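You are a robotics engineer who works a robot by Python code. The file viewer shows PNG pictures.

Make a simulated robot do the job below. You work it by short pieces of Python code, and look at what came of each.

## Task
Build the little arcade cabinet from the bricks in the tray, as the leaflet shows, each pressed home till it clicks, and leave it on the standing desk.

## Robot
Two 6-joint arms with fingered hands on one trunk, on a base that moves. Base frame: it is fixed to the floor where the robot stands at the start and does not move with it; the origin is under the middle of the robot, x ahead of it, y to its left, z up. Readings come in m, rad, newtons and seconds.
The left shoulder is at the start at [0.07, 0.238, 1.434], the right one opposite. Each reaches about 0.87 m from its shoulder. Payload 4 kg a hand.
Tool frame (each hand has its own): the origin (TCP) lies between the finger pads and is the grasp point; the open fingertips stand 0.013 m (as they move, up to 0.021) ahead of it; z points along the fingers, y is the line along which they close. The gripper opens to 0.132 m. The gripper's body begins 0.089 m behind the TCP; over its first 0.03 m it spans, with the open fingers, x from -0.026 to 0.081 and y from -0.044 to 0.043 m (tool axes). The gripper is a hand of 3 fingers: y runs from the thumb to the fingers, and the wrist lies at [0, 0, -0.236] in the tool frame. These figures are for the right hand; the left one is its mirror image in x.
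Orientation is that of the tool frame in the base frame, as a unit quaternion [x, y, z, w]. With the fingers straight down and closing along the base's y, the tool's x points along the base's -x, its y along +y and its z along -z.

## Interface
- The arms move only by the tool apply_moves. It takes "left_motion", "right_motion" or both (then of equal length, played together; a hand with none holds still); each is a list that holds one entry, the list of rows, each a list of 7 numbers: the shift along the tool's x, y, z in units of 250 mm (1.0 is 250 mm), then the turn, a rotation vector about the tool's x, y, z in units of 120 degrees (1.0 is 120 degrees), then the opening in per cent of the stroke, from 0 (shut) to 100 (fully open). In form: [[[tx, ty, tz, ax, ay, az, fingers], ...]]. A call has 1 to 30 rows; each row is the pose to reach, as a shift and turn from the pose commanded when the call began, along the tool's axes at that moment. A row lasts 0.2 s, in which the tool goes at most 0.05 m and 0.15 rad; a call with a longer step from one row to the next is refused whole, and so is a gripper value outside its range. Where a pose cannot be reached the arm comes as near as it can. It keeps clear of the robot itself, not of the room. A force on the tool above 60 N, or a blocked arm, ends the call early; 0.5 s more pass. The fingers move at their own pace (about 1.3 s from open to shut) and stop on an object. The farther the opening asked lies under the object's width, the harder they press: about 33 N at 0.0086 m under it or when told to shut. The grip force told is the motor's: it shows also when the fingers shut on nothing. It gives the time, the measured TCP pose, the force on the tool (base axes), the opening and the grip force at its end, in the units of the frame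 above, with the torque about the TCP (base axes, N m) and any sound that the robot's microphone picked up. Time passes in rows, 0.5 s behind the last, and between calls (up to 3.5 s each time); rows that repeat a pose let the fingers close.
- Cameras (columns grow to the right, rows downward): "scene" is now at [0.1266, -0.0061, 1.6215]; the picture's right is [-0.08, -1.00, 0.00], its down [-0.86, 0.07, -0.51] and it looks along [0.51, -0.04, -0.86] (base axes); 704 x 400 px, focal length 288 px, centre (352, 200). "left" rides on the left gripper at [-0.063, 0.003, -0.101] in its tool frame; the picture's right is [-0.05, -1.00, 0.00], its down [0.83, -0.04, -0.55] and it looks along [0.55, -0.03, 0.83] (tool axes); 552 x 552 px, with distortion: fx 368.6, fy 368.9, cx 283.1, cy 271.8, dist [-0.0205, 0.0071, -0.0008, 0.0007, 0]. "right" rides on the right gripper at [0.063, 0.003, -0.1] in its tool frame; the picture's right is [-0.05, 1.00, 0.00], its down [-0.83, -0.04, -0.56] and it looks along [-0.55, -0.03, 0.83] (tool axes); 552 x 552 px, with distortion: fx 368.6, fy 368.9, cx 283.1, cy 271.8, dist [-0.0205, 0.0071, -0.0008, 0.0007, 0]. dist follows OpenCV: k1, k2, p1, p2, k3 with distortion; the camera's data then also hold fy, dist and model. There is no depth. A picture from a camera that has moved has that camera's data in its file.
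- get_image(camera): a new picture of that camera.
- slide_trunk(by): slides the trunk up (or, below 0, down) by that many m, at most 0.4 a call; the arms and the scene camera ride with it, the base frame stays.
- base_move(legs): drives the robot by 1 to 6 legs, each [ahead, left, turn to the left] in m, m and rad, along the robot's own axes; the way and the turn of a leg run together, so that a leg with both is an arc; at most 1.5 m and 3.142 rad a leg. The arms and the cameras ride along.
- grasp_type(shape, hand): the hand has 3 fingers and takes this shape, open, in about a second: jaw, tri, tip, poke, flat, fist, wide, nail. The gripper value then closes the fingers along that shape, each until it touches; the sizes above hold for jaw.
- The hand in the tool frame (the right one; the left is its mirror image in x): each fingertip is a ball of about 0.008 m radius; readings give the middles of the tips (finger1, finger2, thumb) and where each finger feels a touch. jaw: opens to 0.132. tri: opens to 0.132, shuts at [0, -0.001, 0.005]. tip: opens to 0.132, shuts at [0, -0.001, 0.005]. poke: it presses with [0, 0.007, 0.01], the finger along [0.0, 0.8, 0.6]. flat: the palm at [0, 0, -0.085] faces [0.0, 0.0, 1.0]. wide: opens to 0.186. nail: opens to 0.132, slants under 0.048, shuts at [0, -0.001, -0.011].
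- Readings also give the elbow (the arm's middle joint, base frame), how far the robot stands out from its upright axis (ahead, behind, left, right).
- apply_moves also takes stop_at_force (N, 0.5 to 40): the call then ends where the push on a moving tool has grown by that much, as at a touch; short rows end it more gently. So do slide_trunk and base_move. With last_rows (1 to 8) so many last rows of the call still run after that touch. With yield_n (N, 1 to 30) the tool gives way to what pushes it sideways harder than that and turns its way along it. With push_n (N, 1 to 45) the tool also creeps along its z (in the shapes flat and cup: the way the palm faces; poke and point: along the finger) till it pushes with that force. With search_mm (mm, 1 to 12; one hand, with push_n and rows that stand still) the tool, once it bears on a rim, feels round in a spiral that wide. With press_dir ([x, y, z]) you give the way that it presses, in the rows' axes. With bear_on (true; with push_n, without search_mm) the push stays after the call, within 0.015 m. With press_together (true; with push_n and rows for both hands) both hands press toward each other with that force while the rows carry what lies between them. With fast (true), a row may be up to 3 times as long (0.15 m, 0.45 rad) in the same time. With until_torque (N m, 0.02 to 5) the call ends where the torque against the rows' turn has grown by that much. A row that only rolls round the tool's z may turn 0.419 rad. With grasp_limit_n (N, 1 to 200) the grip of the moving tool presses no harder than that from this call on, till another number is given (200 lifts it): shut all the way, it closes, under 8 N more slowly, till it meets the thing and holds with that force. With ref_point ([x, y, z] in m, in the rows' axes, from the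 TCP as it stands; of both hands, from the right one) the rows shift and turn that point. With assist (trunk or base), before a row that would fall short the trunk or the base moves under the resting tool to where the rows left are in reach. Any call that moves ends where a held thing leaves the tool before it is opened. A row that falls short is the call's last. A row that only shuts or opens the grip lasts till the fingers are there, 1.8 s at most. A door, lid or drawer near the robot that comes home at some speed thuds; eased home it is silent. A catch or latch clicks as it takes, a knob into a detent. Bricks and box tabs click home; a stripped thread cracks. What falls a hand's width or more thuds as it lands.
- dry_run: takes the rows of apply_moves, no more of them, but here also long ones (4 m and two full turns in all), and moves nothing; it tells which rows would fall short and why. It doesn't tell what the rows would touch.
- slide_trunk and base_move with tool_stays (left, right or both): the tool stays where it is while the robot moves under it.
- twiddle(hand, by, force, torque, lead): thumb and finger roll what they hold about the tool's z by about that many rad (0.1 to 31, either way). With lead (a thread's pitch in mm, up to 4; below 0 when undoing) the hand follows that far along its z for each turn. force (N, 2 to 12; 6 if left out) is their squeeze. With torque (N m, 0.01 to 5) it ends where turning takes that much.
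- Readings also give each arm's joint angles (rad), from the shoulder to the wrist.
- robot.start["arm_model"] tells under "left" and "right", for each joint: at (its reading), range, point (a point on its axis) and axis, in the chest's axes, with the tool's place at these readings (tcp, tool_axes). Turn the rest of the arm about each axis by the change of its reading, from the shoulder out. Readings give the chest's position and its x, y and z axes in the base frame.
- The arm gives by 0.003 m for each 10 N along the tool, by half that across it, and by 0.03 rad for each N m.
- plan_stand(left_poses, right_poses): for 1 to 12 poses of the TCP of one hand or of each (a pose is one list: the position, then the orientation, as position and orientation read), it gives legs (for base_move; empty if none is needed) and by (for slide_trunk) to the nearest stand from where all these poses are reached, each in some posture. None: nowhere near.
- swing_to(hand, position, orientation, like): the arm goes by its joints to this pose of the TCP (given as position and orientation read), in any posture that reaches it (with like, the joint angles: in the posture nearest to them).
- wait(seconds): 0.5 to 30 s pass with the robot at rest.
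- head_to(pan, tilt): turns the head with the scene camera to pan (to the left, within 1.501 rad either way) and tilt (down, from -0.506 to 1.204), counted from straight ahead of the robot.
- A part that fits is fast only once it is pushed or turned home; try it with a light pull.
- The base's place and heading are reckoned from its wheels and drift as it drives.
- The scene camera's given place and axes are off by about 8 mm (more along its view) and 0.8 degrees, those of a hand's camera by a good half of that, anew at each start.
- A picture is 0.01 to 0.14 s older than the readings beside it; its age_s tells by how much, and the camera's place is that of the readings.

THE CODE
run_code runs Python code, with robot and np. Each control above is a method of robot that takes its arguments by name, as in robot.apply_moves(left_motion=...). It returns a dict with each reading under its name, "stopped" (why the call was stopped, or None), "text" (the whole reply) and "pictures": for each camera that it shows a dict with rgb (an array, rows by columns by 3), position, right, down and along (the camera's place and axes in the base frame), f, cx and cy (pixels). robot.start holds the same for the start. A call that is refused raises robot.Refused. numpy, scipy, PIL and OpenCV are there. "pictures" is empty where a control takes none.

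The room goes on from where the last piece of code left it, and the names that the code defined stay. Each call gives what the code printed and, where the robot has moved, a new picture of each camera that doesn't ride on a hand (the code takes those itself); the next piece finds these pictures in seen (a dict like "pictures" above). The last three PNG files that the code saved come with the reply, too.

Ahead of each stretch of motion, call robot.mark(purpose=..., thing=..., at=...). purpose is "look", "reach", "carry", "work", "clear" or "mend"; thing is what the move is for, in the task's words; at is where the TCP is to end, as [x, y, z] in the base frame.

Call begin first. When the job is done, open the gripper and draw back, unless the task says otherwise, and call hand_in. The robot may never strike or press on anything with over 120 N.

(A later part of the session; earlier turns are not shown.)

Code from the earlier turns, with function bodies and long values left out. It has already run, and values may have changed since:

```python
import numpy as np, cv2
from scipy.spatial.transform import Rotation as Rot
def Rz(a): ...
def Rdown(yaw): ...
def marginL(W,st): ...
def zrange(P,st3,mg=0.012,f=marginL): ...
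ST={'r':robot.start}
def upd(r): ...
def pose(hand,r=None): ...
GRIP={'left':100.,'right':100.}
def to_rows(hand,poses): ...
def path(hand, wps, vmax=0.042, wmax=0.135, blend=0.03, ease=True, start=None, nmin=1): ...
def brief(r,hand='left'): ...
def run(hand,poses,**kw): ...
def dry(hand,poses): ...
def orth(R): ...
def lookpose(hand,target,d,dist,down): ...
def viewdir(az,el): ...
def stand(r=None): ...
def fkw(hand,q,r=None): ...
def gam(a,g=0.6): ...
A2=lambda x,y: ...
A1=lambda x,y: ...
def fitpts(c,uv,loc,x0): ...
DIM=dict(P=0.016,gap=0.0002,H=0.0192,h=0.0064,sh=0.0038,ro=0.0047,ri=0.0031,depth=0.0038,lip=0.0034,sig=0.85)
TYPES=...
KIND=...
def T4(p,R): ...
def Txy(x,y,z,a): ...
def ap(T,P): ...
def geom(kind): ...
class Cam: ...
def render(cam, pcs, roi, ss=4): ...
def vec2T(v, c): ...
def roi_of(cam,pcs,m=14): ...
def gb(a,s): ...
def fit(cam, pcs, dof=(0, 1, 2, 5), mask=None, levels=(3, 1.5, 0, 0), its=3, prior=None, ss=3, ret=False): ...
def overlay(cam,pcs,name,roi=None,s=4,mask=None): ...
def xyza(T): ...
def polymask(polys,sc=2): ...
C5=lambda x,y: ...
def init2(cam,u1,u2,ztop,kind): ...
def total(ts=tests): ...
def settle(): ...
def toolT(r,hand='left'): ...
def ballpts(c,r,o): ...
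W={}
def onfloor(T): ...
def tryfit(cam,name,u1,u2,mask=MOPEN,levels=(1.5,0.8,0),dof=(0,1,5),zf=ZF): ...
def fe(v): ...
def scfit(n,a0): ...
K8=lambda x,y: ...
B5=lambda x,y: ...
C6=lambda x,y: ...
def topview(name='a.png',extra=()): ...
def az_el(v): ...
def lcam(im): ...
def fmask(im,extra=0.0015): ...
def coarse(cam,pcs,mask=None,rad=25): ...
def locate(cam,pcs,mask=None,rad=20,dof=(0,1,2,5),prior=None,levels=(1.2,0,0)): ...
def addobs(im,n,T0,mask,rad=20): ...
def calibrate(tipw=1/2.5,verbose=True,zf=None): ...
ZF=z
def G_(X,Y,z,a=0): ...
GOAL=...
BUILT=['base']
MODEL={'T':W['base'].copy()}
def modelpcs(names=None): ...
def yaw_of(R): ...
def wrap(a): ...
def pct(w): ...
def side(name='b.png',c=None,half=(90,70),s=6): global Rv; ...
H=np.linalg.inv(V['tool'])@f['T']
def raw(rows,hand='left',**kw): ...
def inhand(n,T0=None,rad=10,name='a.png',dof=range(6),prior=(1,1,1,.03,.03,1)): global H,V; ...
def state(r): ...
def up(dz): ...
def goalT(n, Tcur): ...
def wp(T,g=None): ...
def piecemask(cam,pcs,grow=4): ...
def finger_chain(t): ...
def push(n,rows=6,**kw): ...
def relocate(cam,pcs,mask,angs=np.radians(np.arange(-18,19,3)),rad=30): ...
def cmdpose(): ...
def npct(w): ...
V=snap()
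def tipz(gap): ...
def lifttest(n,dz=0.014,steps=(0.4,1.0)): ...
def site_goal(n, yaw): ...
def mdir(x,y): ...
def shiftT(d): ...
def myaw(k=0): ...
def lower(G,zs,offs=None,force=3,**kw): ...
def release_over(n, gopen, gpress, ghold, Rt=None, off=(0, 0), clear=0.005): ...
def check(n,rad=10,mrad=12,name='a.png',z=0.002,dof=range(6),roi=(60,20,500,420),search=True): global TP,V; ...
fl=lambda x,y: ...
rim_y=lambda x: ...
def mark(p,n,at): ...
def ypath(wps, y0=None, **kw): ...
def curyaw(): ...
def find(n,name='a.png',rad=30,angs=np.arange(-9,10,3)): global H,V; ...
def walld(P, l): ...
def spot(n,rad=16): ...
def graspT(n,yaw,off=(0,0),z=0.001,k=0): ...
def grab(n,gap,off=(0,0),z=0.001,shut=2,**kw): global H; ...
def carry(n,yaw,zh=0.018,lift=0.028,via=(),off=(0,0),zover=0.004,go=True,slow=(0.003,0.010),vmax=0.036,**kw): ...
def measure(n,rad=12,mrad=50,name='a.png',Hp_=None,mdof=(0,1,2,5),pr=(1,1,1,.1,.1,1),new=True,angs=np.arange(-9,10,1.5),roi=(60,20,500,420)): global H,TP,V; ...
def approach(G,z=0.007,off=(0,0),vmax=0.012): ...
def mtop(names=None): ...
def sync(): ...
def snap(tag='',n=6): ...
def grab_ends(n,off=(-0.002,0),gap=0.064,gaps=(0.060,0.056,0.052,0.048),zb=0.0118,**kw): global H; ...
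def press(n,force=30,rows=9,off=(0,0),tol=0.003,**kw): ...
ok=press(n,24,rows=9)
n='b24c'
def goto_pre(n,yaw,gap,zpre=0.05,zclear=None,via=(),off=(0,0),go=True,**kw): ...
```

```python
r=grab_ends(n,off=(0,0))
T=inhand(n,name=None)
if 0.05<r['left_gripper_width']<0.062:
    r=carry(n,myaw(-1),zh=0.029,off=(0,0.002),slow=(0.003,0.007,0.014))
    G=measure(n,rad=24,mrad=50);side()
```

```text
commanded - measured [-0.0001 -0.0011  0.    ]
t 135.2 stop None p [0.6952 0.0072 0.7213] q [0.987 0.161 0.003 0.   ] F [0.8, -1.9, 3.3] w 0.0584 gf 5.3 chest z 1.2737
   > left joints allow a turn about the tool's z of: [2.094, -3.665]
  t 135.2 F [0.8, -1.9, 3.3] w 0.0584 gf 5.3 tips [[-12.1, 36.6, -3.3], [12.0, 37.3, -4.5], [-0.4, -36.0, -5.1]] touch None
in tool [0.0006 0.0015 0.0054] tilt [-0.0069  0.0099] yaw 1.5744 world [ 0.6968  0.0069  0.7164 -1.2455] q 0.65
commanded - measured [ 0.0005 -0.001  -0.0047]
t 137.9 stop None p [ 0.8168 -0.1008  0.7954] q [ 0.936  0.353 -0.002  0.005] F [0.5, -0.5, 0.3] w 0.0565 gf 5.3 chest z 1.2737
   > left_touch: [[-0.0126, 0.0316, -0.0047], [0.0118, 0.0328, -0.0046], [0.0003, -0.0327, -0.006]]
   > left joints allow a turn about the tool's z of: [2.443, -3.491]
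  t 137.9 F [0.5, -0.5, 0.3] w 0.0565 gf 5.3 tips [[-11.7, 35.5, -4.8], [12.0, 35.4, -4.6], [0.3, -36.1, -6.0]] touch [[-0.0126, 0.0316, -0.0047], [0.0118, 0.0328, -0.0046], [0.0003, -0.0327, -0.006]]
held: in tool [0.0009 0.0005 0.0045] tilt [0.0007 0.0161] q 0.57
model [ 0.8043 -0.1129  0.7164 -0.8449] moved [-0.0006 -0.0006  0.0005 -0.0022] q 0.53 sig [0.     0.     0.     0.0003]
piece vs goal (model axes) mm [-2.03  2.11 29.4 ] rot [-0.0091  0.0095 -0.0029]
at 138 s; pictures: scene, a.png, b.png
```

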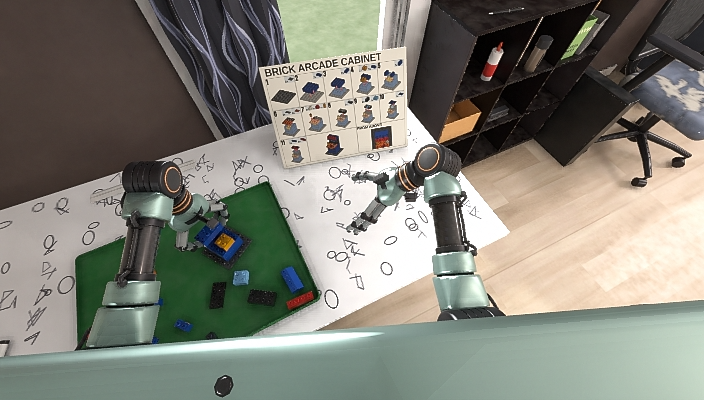

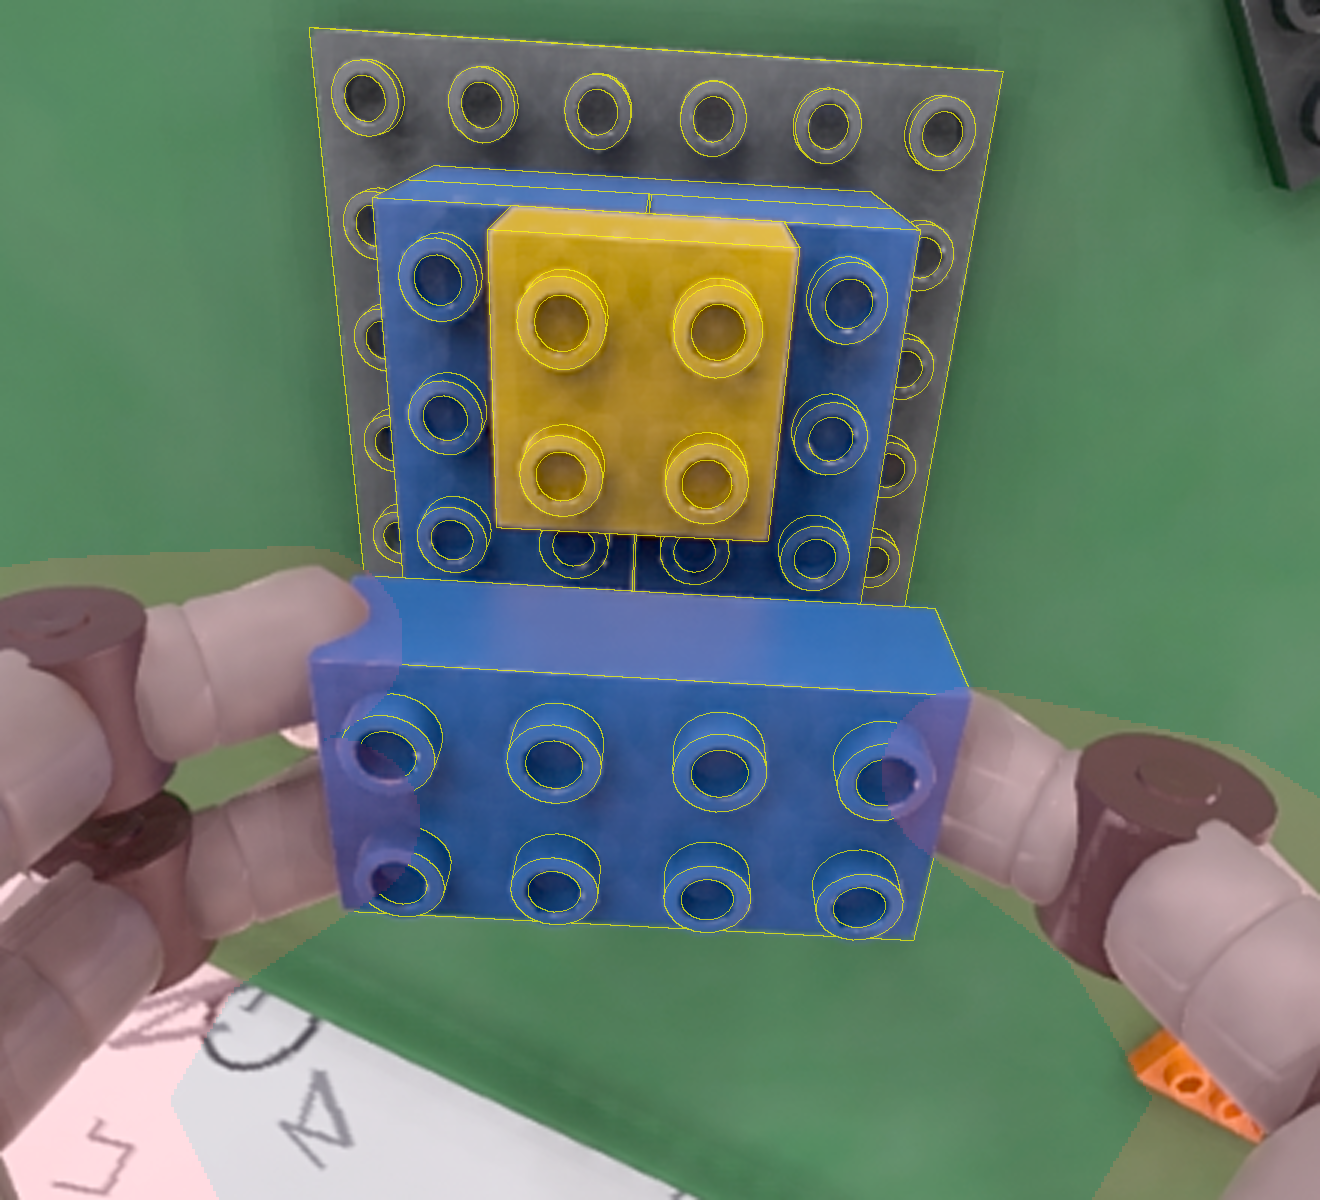

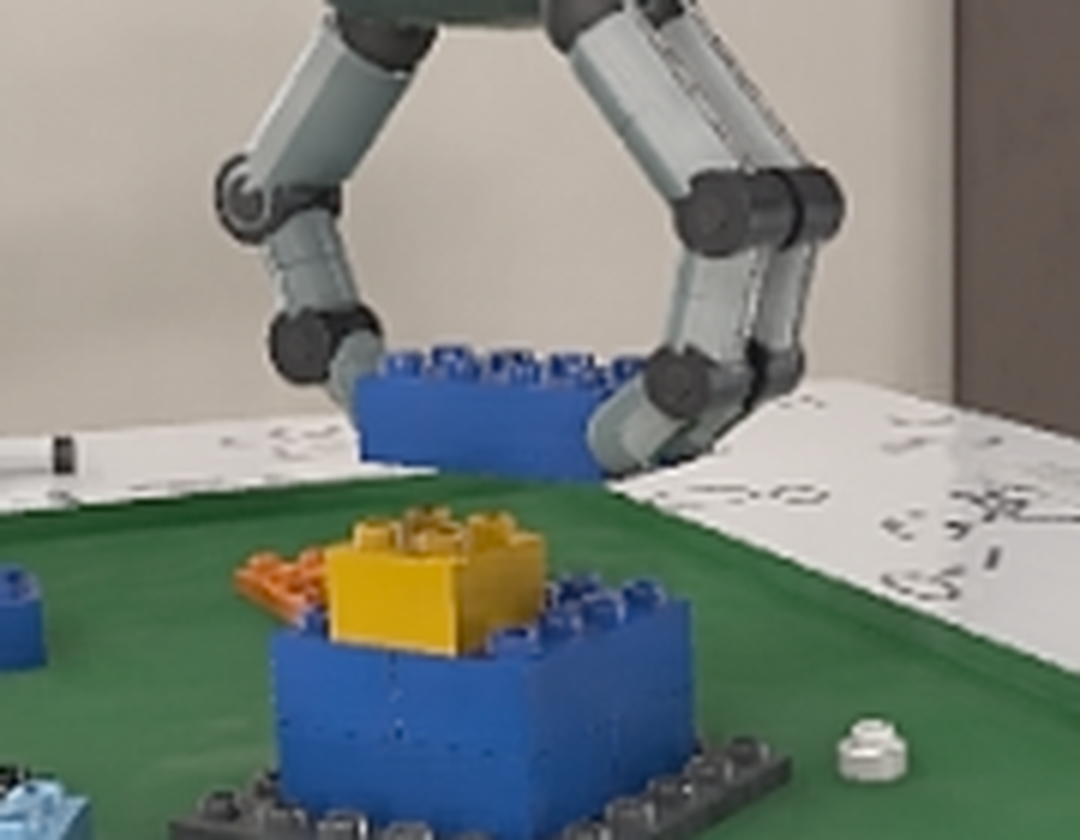

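```python
r=lower(G,[0.026,0.021,0.016,0.011,0.0075],offs=[(0,0.002),(0,0.002),(0,0.0017),(0,0.0013),(0,0.001)],force=3)
G=measure(n,mrad=12,angs=[-1.5,0,1.5],name=None)
if r['stopped'] is None:
    r=lower(G,[0.0062,0.0047,0.0033,0.0022],offs=[(0,0.0005),(0,0.0003),(0,0.0003),(0,0.0003)])
    mark('work',n,G[:3,3]+[0,0,0.023])
    TP=up(0.003)@G
    r=release_over(n,0.068,0.020,0.056,off=(0,0.001))
    e=check(n,z=0.0028);side()
```

```text
t 139.3 stop None p [ 0.8168 -0.1018  0.7728] q [0.935 0.354 0.    0.007] F [0.3, -1.1, -0.8] w 0.0565 gf 5.0 chest z 1.2737
   > left_touch: [[-0.0122, 0.0312, -0.0057], [0.0118, 0.0324, -0.0052], [0.0001, -0.0315, -0.0055]]
   > left joints allow a turn about the tool's z of: [2.443, -3.491]
  t 139.3 F [0.3, -1.1, -0.8] w 0.0565 gf 5.0 tips [[-11.7, 35.5, -4.8], [12.0, 35.4, -4.6], [0.3, -36.1, -6.0]] touch [[-0.0122, 0.0312, -0.0057], [0.0118, 0.0324, -0.0052], [0.0001, -0.0315, -0.0055]]
held: in tool [0.0006 0.0007 0.0041] tilt [-0.0026  0.0088] q 0.36
model [ 0.8046 -0.1114  0.7168 -0.8443] moved [0.0003 0.0015 0.0003 0.0006] q 0.5 sig [0.     0.     0.     0.0003]
piece vs goal (model axes) mm [-0.14  1.63  6.74] rot [-0.0016 -0.0059 -0.0095]
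t 140.4 stop None p [ 0.8161 -0.1038  0.7696] q [0.934 0.357 0.001 0.007] F [-0.1, -0.2, 0.7] w 0.0565 gf 4.3 chest z 1.2737
   > left_touch: [[-0.0115, 0.0321, -0.0051], [0.0121, 0.0325, -0.0046], [-0.0001, -0.0322, -0.0057]]
   > left joints allow a turn about the tool's z of: [2.443, -3.491]
  t 140.4 F [-0.1, -0.2, 0.7] w 0.0565 gf 4.3 tips [[-11.7, 35.5, -4.8], [12.0, 35.4, -4.6], [0.3, -36.1, -6.0]] touch [[-0.0115, 0.0321, -0.0051], [0.0121, 0.0325, -0.0046], [-0.0001, -0.0322, -0.0057]]
commanded - measured [ 0.      0.0009 -0.0009]
t 142.7 stop None p [ 0.8172 -0.1006  0.7898] q [ 0.934  0.358  0.001 -0.001] F [-0.9, -0.1, -0.1] w 0.0254 gf 3.1 chest z 1.2737
   > left joints allow a turn about the tool's z of: [2.443, -3.491]
  t 142.7 F [-0.9, -0.1, -0.1] w 0.0254 gf 3.1 tips [[-12.0, 19.0, -10.2], [11.6, 18.4, -11.5], [-0.2, -23.5, -12.5]] touch None
model [ 0.8037 -0.1122  0.7176 -0.8455] q 0.52 | off goal (model axes) mm [0.03 0.48 4.15] rot [0.1046 0.0164 0.0011] q 0.02
at 143 s; pictures: scene, a.png, b.png
```

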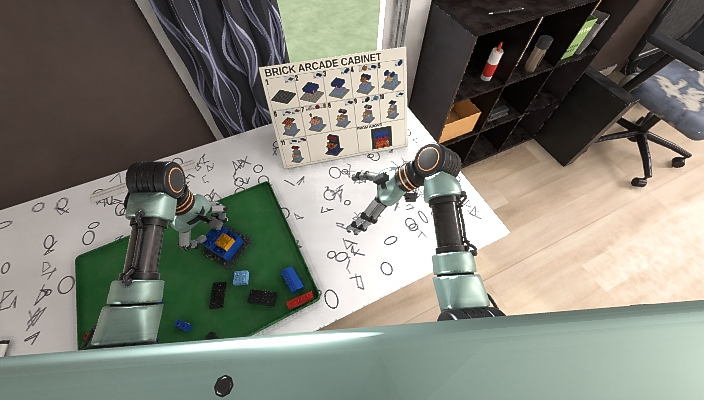

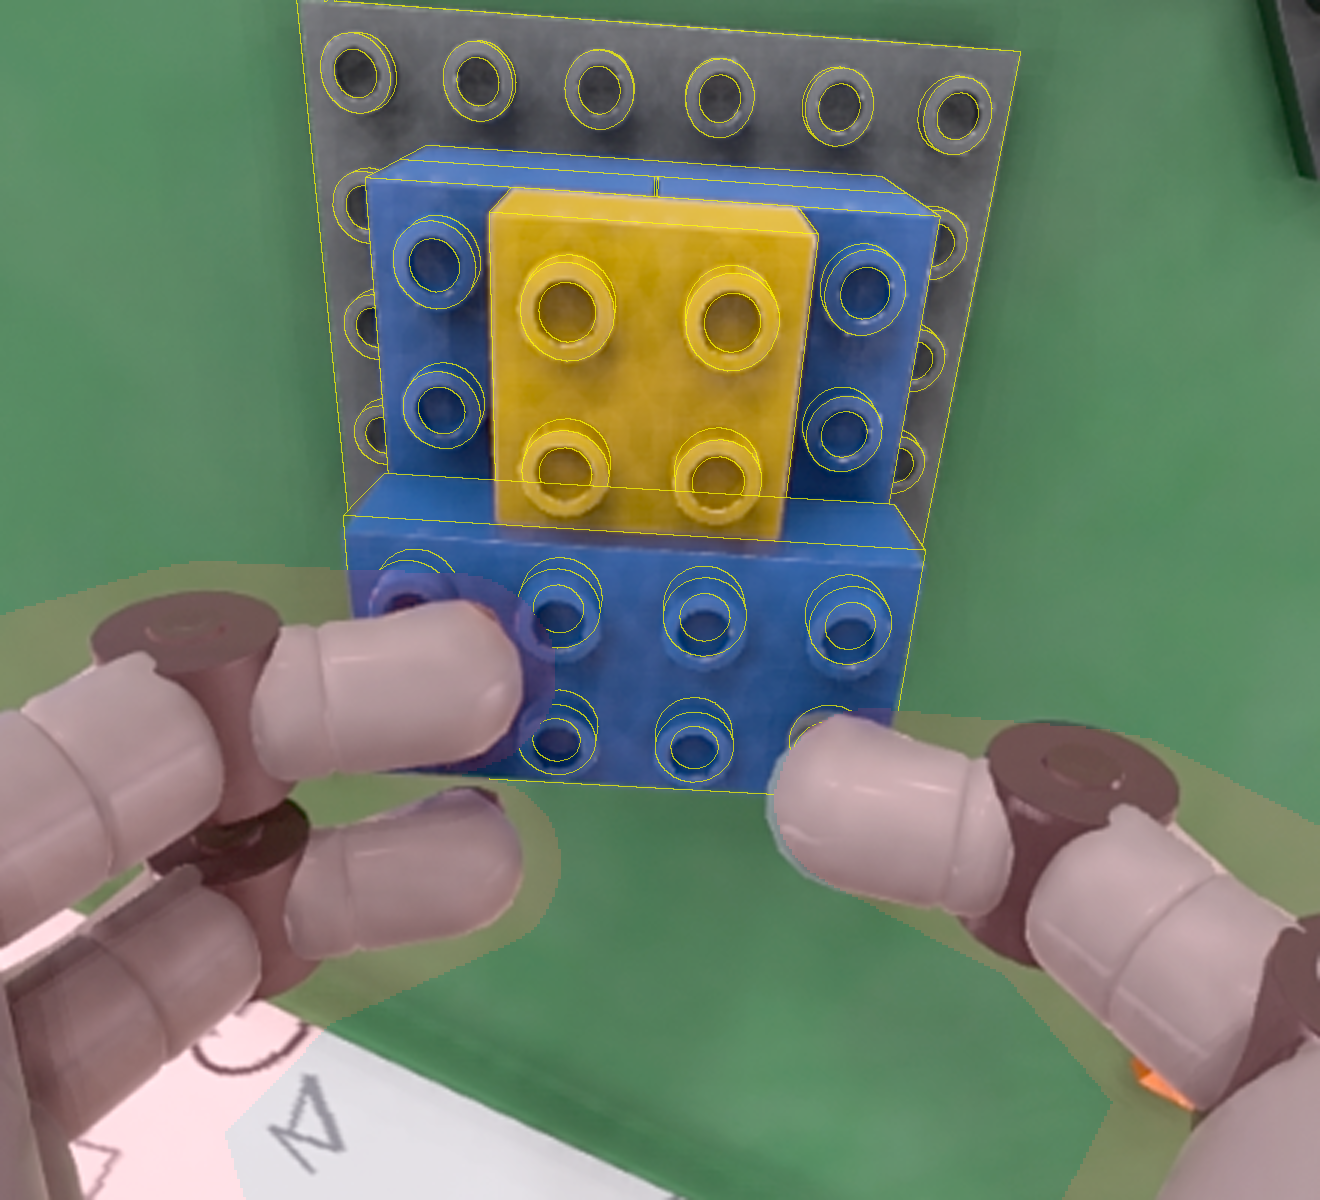

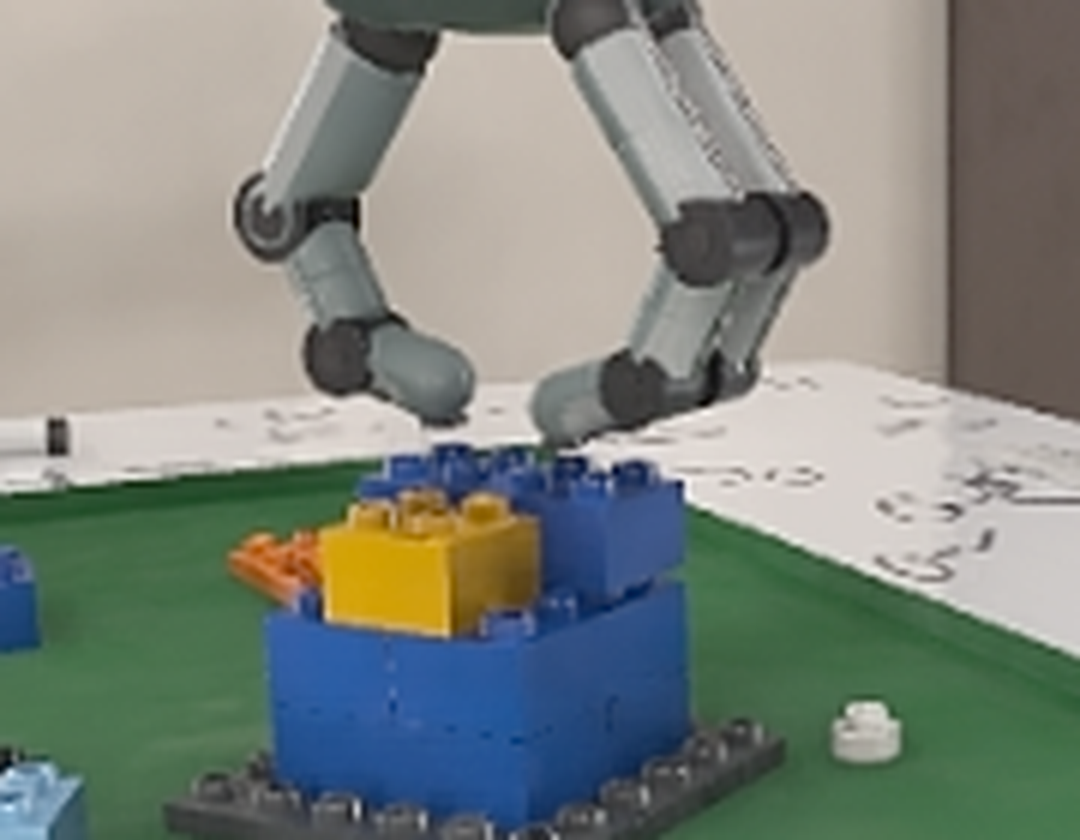

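```python
def frontmask(c,n,T,rest):
    # hides the built pieces that stand between the camera and piece n (at pose T)
    C=c.T[:3,3];k=KIND[n];zb=(np.linalg.inv(MODEL['T'])@T)[2,3]
    def dist(k,T):
        nx,ny,hk=TYPES[k];l=np.abs(T[:3,:3].T@(C-T[:3,3]))[:2]-np.array([nx,ny])*0.008;return np.linalg.norm(np.maximum(l,0))
    fr=[b for b in rest if GOAL[b][2,3]+DIM[TYPES[KIND[b]][2]]+0.004>zb and GOAL[b][2,3]>GOAL[n][2,3]-0.001 and dist(KIND[b],MODEL['T']@GOAL[b])<dist(k,T)-0.002]
    return piecemask(c,modelpcs(fr),2) if fr else np.ones((552,552),bool),fr
def check(n,rad=10,mrad=12,name='a.png',z=0.002,dof=range(6),roi=(60,20,500,420),search=True,new=True):
    global V,TP
    if new: V=snap(n+' check')
    c=lcam(V);mk=fmask(V);k=KIND[n];rest=[b for b in BUILT if b!=n]
    if search:
        D=relocate(c,modelpcs(rest)+[(k,goalT(n,TP))],mk,np.radians(np.arange(-9,10,1.5)),36);MODEL['T']=D@MODEL['T'];TP=D@TP;mrad=0
    guess=up(z)@goalT(n,TP);fm,fr=frontmask(c,n,guess,rest)
    g=locate(c,modelpcs(rest),mk&(piecemask(c,[(k,guess)],8)|~fm),mrad,prior=[.003,.003,.0015,1,1,.03],levels=(2,1.2,0,0));MODEL['T']=g['D']@MODEL['T']
    if k in('rb','rp'): dof=tuple(d for d in dof if d!=5)
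    guess=g['D']@guess;fm,fr=frontmask(c,n,guess,rest)
    f=locate(c,[(k,guess)],mk&fm,rad,dof=dof,prior=[.003,.003,.003,.05,.05,.05]);TP=f['T']
    E=np.linalg.inv(MODEL['T'])@TP;Gm=np.linalg.inv(MODEL['T'])@goalT(n,TP)
    print('model',xyza(MODEL['T']),'q',round(float(g['q']),2),'| off goal (model axes) mm',np.round((E[:3,3]-Gm[:3,3])*1000,2),'rot',Rot.from_matrix(E[:3,:3]@Gm[:3,:3].T).as_rotvec(),'q',round(float(f['q']),2),fr)
    if name: overlay(c,modelpcs(rest)+[(k,TP)],name,roi=roi,s=3,mask=mk)
    return E[:3,3]-Gm[:3,3]
def measure(n,rad=12,mrad=50,name='a.png',Hp_=None,mdof=(0,1,2,5),pr=(1,1,1,.1,.1,1),new=True,angs=np.arange(-9,10,1.5),roi=(60,20,500,420)):
    global V,H,TP
    if new: V=snap(n+' hover')
    c=lcam(V);mk=fmask(V);k=KIND[n]
    dof=range(6) if k not in('rb','rp') else (0,1,2,3,4)
    T0=V['tool']@(H if Hp_ is None else Hp_);fm,fr=frontmask(c,n,T0,BUILT)
    f=locate(c,[(k,T0)],mk&fm,rad,dof=dof,prior=pr,levels=(2,1,0,0));TP=f['T'];H=np.linalg.inv(V['tool'])@TP
    print('held: in tool',H[:3,3],'tilt',H[:2,2],'q',round(float(f['q']),2),fr)
    m2=mk&(piecemask(c,[(k,TP)])|~fm);M0=MODEL['T'].copy()
    if mrad: MODEL['T']=relocate(c,modelpcs(),m2,np.radians(angs),mrad)@MODEL['T']
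    g=locate(c,modelpcs(),m2,0,dof=mdof,prior=[.003,.003,.0015,1,1,.03],levels=(2,1.2,0,0));MODEL['T']=g['D']@MODEL['T']
    print('model',xyza(MODEL['T']),'moved',xyza(MODEL['T'])-xyza(M0),'q',round(float(g['q']),2))
    G=goalT(n,TP);E=np.linalg.inv(MODEL['T'])@TP;Gm=np.linalg.inv(MODEL['T'])@G
    print('piece vs goal (model axes) mm',np.round((E[:3,3]-Gm[:3,3])*1000,2),'rot',Rot.from_matrix(E[:3,:3]@Gm[:3,:3].T).as_rotvec())
    if name: overlay(c,modelpcs()+[(k,TP)],name,roi=roi,s=3,mask=mk)
    return G
e=check(n,z=0.003,new=False)
```

```text
model [ 0.8038 -0.1122  0.7176 -0.8459] q 0.5 | off goal (model axes) mm [-0.1   0.35  3.52] rot [0.0213 0.0162 0.002 ] q 0.41 ['y22']
at 143 s; pictures: a.png
```

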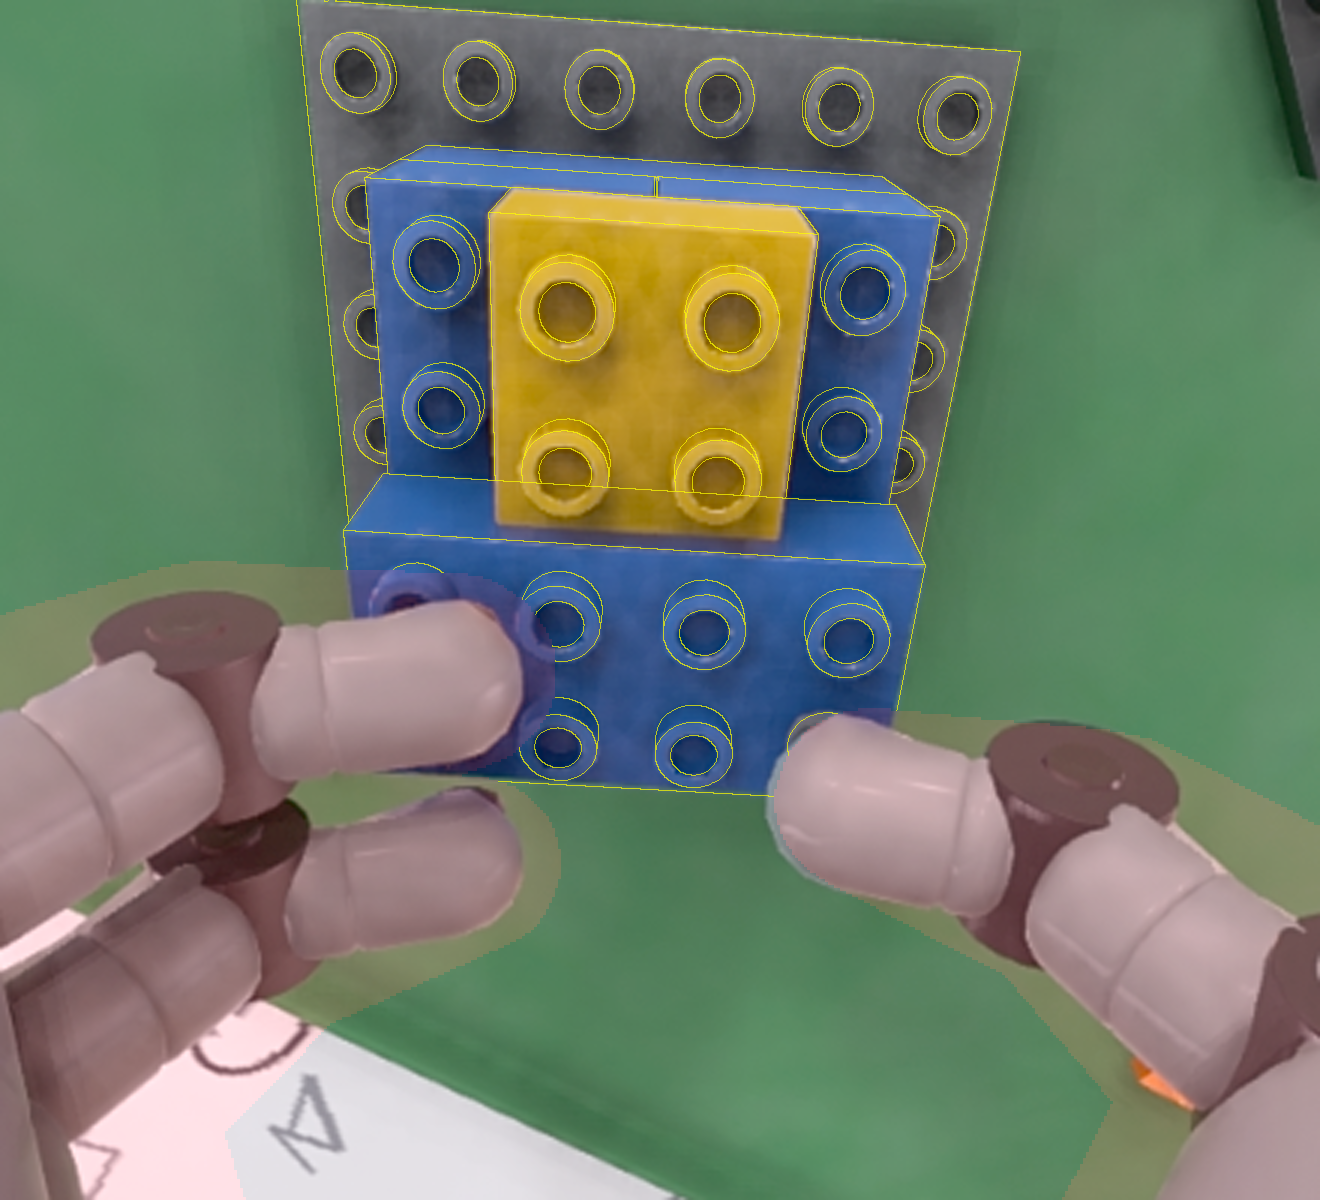

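```python
ok=press(n,32,rows=10,tol=0.002);print(ok)
e=check(n,z=0.0 if ok else 0.002,name=None);side()
```

```text
press point off by [-0.8 -4.2 -0.8]
t 143.6 stop None p [ 0.8152 -0.1047  0.7889] q [0.934 0.357 0.    0.002] F [-0.4, 0.4, 0.2] w 0.0195 gf 0.1 chest z 1.2737
   > left joints allow a turn about the tool's z of: [2.443, -3.491]
t 145.7 stop None p [ 0.8176 -0.1058  0.7763] q [0.934 0.357 0.009 0.006] F [-3.1, 5.3, 31.2] w 0.0241 gf 5.0 chest z 1.2738
   > left_mean force: [-1.8, 2.86, 20.1]
   > left_touch: [[-0.0093, 0.0178, -0.0072], [0.0087, 0.019, -0.0057], [-0.0006, -0.0139, -0.0069]]
   > right_mean force: [-0.08, -0.15, -0.13]
   > left joints allow a turn about the tool's z of: [2.443, -3.491]
   > heard: click
   tips [[-0.0119, 0.0158, -0.0134], [0.0124, 0.0167, -0.0142], [-0.0001, -0.0205, -0.0154]]
  t 145.7 F [-3.1, 5.3, 31.2] w 0.0241 gf 5.0 tips [[-11.9, 15.8, -13.4], [12.4, 16.7, -14.2], [-0.1, -20.5, -15.4]] touch [[-0.0093, 0.0178, -0.0072], [0.0087, 0.019, -0.0057], [-0.0006, -0.0139, -0.0069]]
True
model [ 0.804  -0.1125  0.7176 -0.8446] q 0.52 | off goal (model axes) mm [-0.    0.34 -0.5 ] rot [ 0.0102 -0.0025 -0.    ] q 0.41 ['y22']
at 146 s; pictures: scene, b.png
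```

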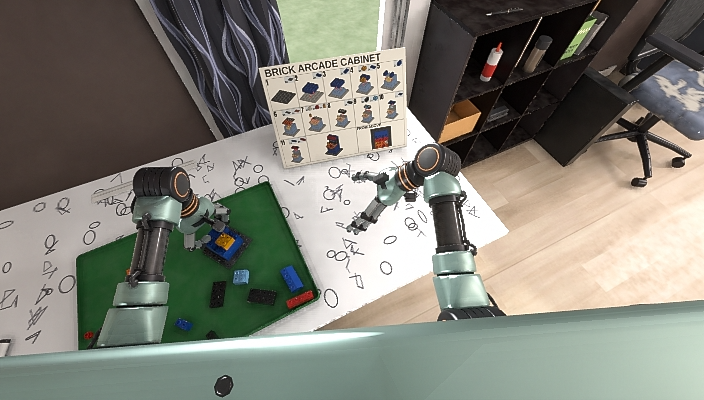

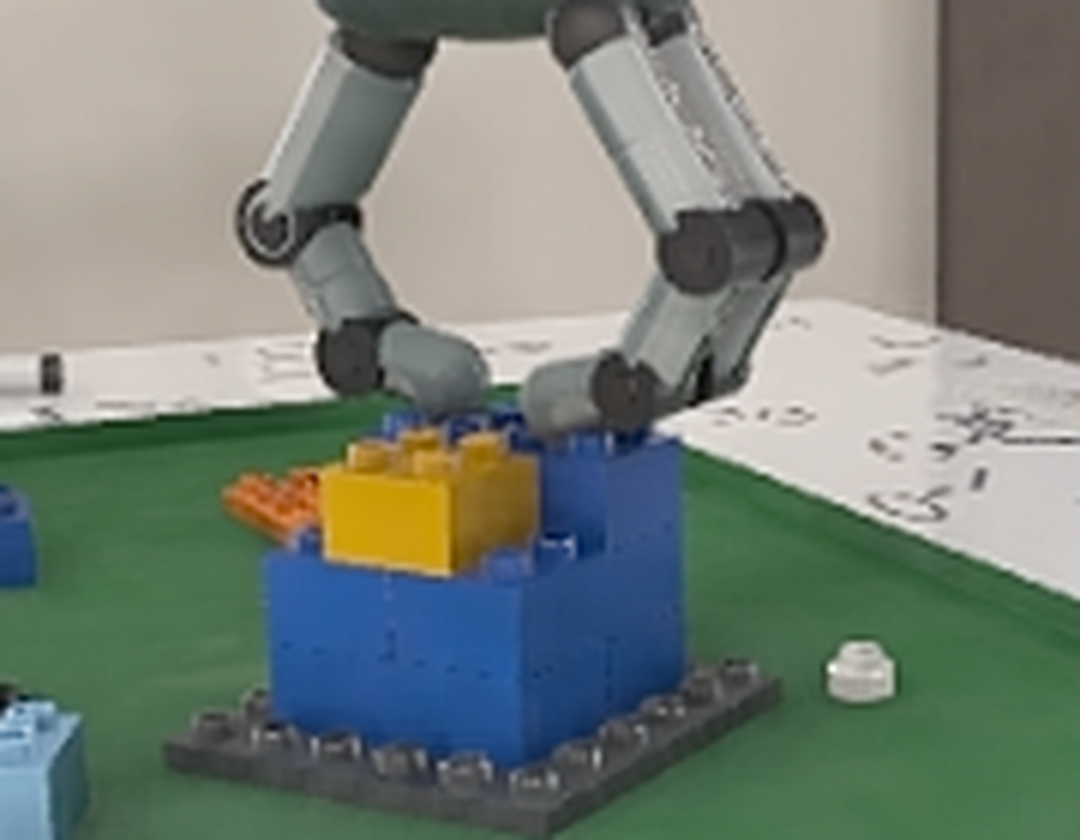

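```python
BUILT.append('b24c');n='b12b'
r=goto_pre(n,-2.272,0.026,zpre=0.05)
find(n);spot('b12a');spot('k12a');spot('bp34')
```

```text
commanded - measured [ 0.0004 -0.0024 -0.0161]
t 148.0 stop None p [0.6347 0.0087 0.77  ] q [ 0.907  0.421 -0.005 -0.003] F [-0.4, 0.4, 0.0] w 0.0274 gf 0.1 chest z 1.2737
   > left joints allow a turn about the tool's z of: [3.142, -2.793]
  t 148.0 F [-0.4, 0.4, 0.0] w 0.0274 gf 0.1 tips [[-11.5, 20.6, -10.9], [11.5, 20.4, -10.9], [-0.4, -23.1, -11.9]] touch None
b12b [ 0.6349  0.0096  0.7167 -2.2729] was [ 0.6359  0.0094  0.7167 -2.2718] q 0.75 sig [0.     0.0001 0.0001 0.0021]
b12a [ 0.7113  0.0754  0.7167 -1.5903] [-0.0013  0.0002  0.     -0.014 ] 0.81
k12a [ 0.58   -0.053   0.7167 -2.6916] [ 0.0016 -0.0012  0.      0.0145] 0.37
bp34 [ 0.6284  0.1088  0.7167 -2.2752] [ 0.0004 -0.0004  0.      0.0066] 0.87
at 148 s; pictures: scene, a.png
```

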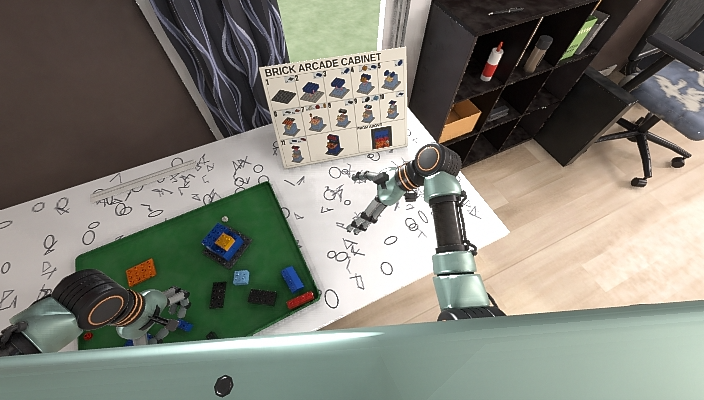

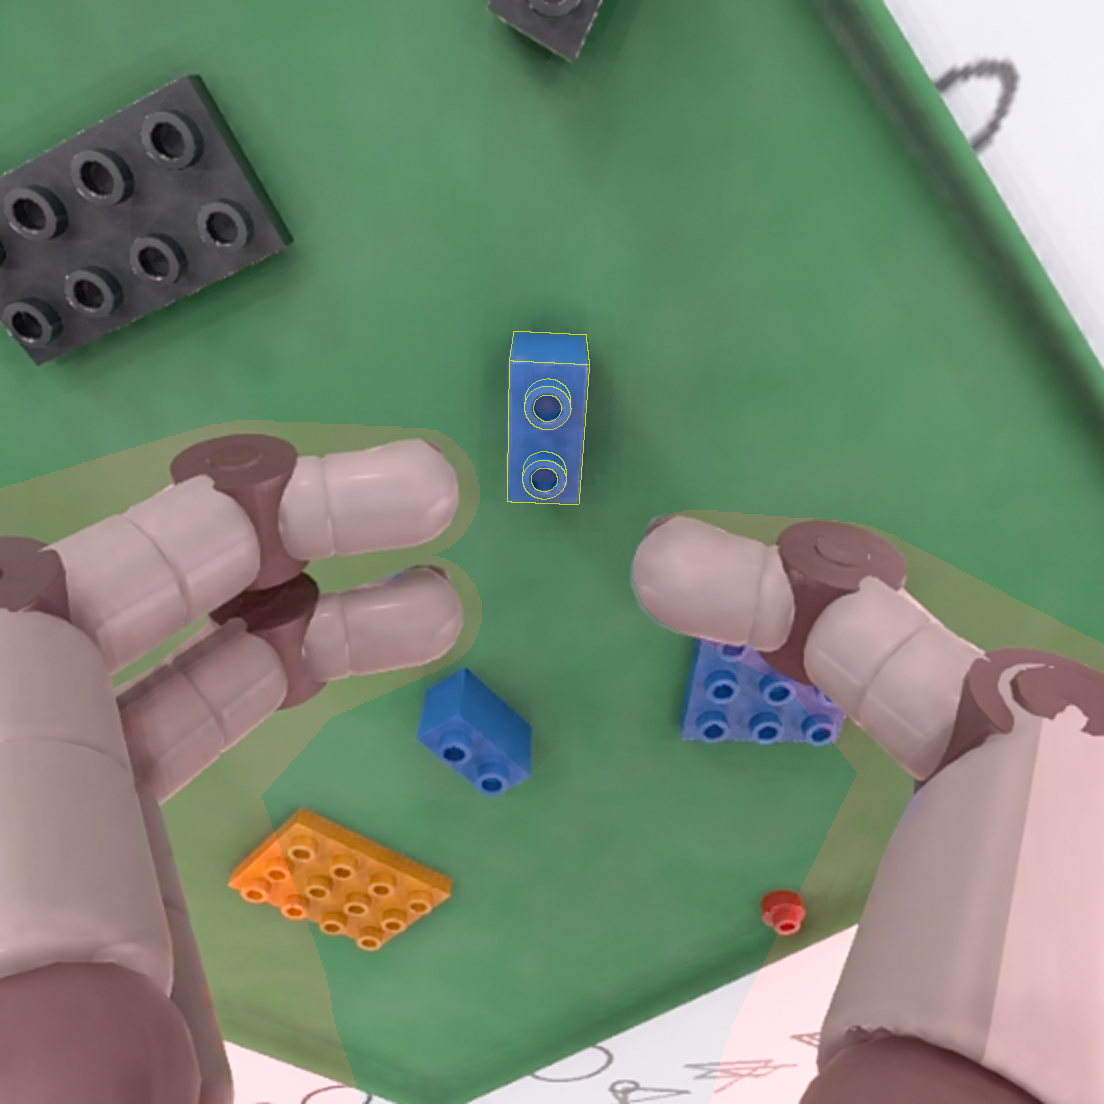

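```python
r=grab(n,0.026,z=0.003,shut=1,off=(0,0.0003))
T=inhand(n,prior=(1,1,1,.1,.1,1));side()
```

```text
commanded - measured [ 0.0013 -0.0019  0.0001]
t 150.7 stop None p [0.634  0.0083 0.7194] q [ 0.907  0.422  0.001 -0.001] F [0.1, -0.2, -0.1] w 0.0123 gf 4.7 chest z 1.2737
   > left_touch: [[-0.0106, 0.0058, -0.0114], [0.0117, 0.0065, -0.0117], [-0.0003, -0.0084, -0.0123]]
   > left joints allow a turn about the tool's z of: [2.793, -2.967]
  t 150.7 F [0.1, -0.2, -0.1] w 0.0123 gf 4.7 tips [[-12.0, 12.8, -10.5], [12.3, 13.1, -11.5], [-0.1, -16.5, -12.3]] touch [[-0.0106, 0.0058, -0.0114], [0.0117, 0.0065, -0.0117], [-0.0003, -0.0084, -0.0123]]
in tool [-0.0007 -0.0011  0.0032] tilt [0.0053 0.0132] yaw -0.0477 world [ 0.631   0.0116  0.7184 -2.3207] q 0.7
at 151 s; pictures: scene, a.png, b.png
```

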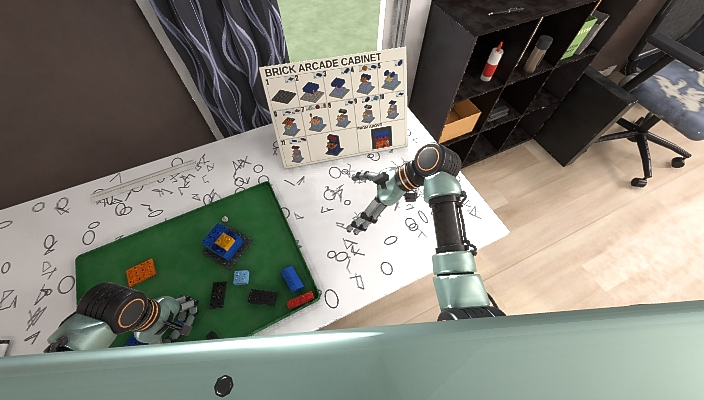

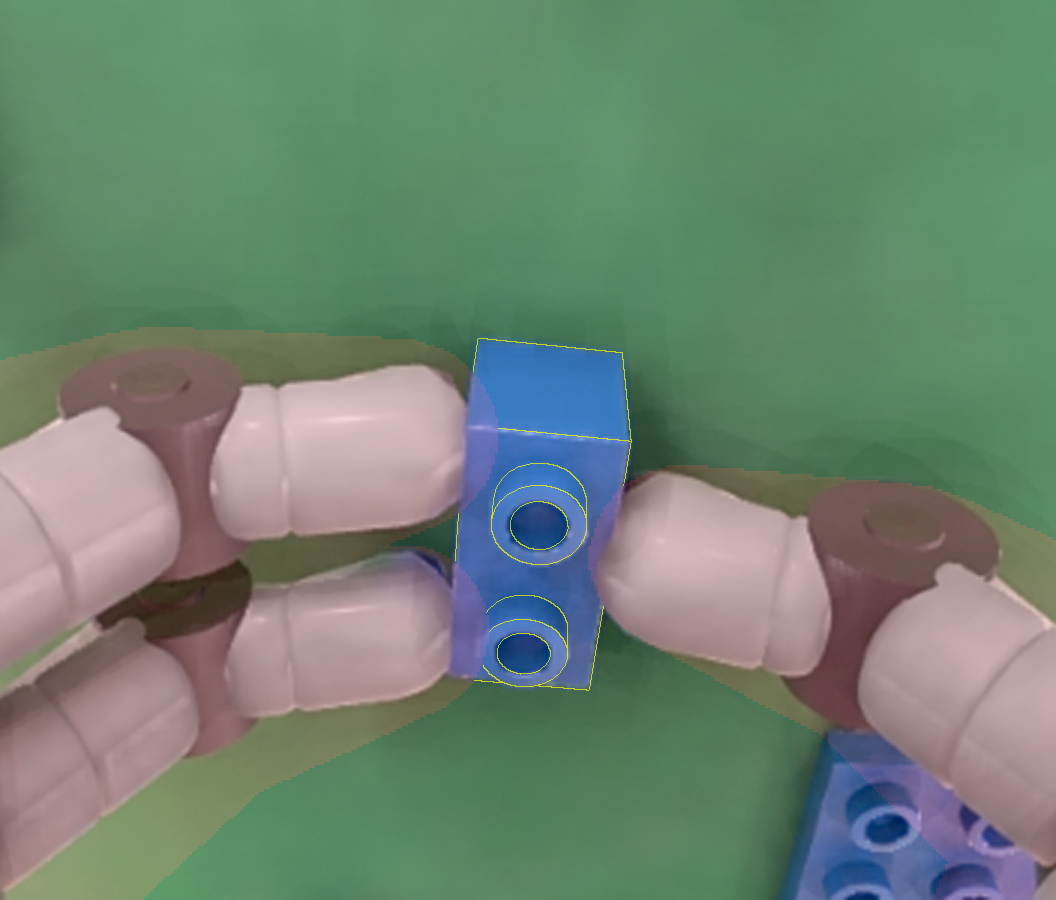

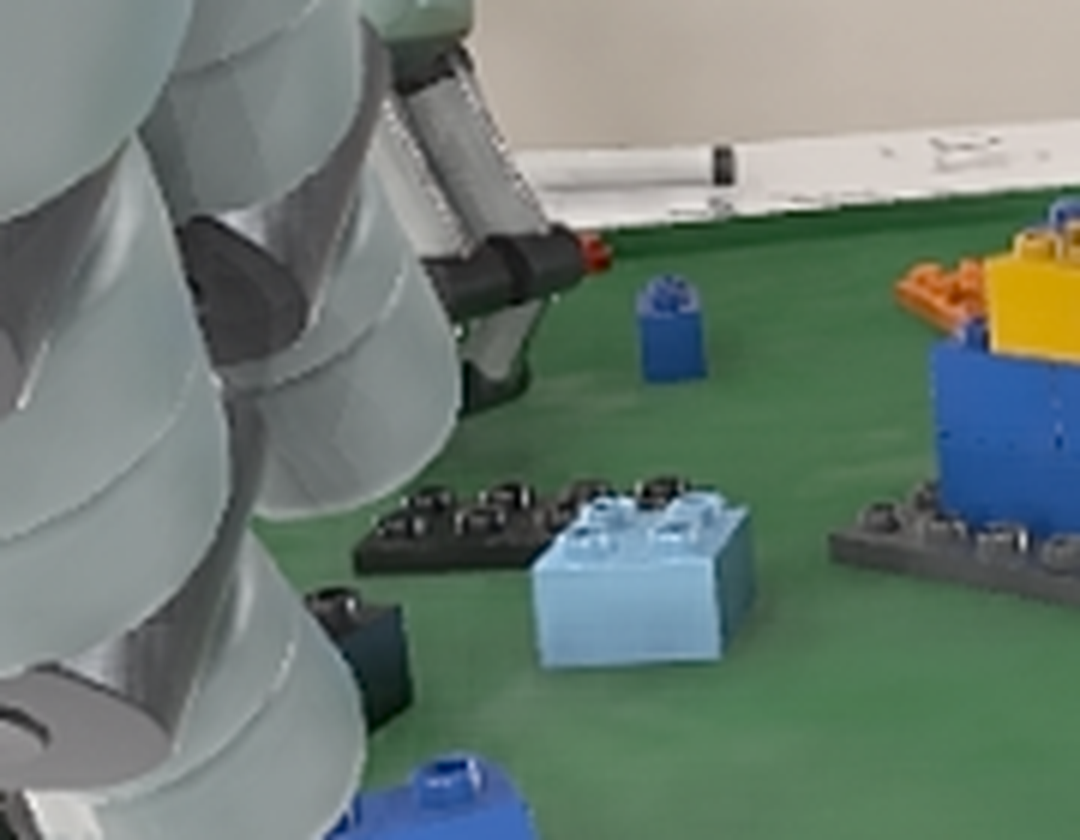

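```python
r=carry(n,myaw(-1),zh=0.029,off=(0.002,-0.002))
G=measure(n,rad=16,mrad=50);side()
```

```text
commanded - measured [ 0.0026 -0.0021 -0.0016]
t 154.3 stop None p [ 0.8099 -0.1432  0.7936] q [0.927 0.376 0.003 0.005] F [-0.2, 0.8, -1.1] w 0.0111 gf 4.8 chest z 1.2741
   > left_touch: [[-0.0108, 0.0056, -0.0094], [0.0119, 0.0072, -0.0112], [-0.0004, -0.0087, -0.0116]]
   > left joints allow a turn about the tool's z of: [2.443, -3.491]
  t 154.3 F [-0.2, 0.8, -1.1] w 0.0111 gf 4.8 tips [[-11.9, 12.2, -10.2], [12.3, 13.1, -11.5], [-0.4, -16.0, -11.8]] touch [[-0.0108, 0.0056, -0.0094], [0.0119, 0.0072, -0.0112], [-0.0004, -0.0087, -0.0116]]
held: in tool [ 0.0002 -0.0008  0.0038] tilt [-0.022   0.0031] q 0.49 []
model [ 0.8026 -0.1115  0.7167 -0.845 ] moved [-0.0014  0.0009 -0.0009 -0.0004] q 0.5
piece vs goal (model axes) mm [ 0.14  1.28 28.77] rot [ 0.023  -0.0084  0.0057]
at 154 s; pictures: scene, a.png, b.png
```

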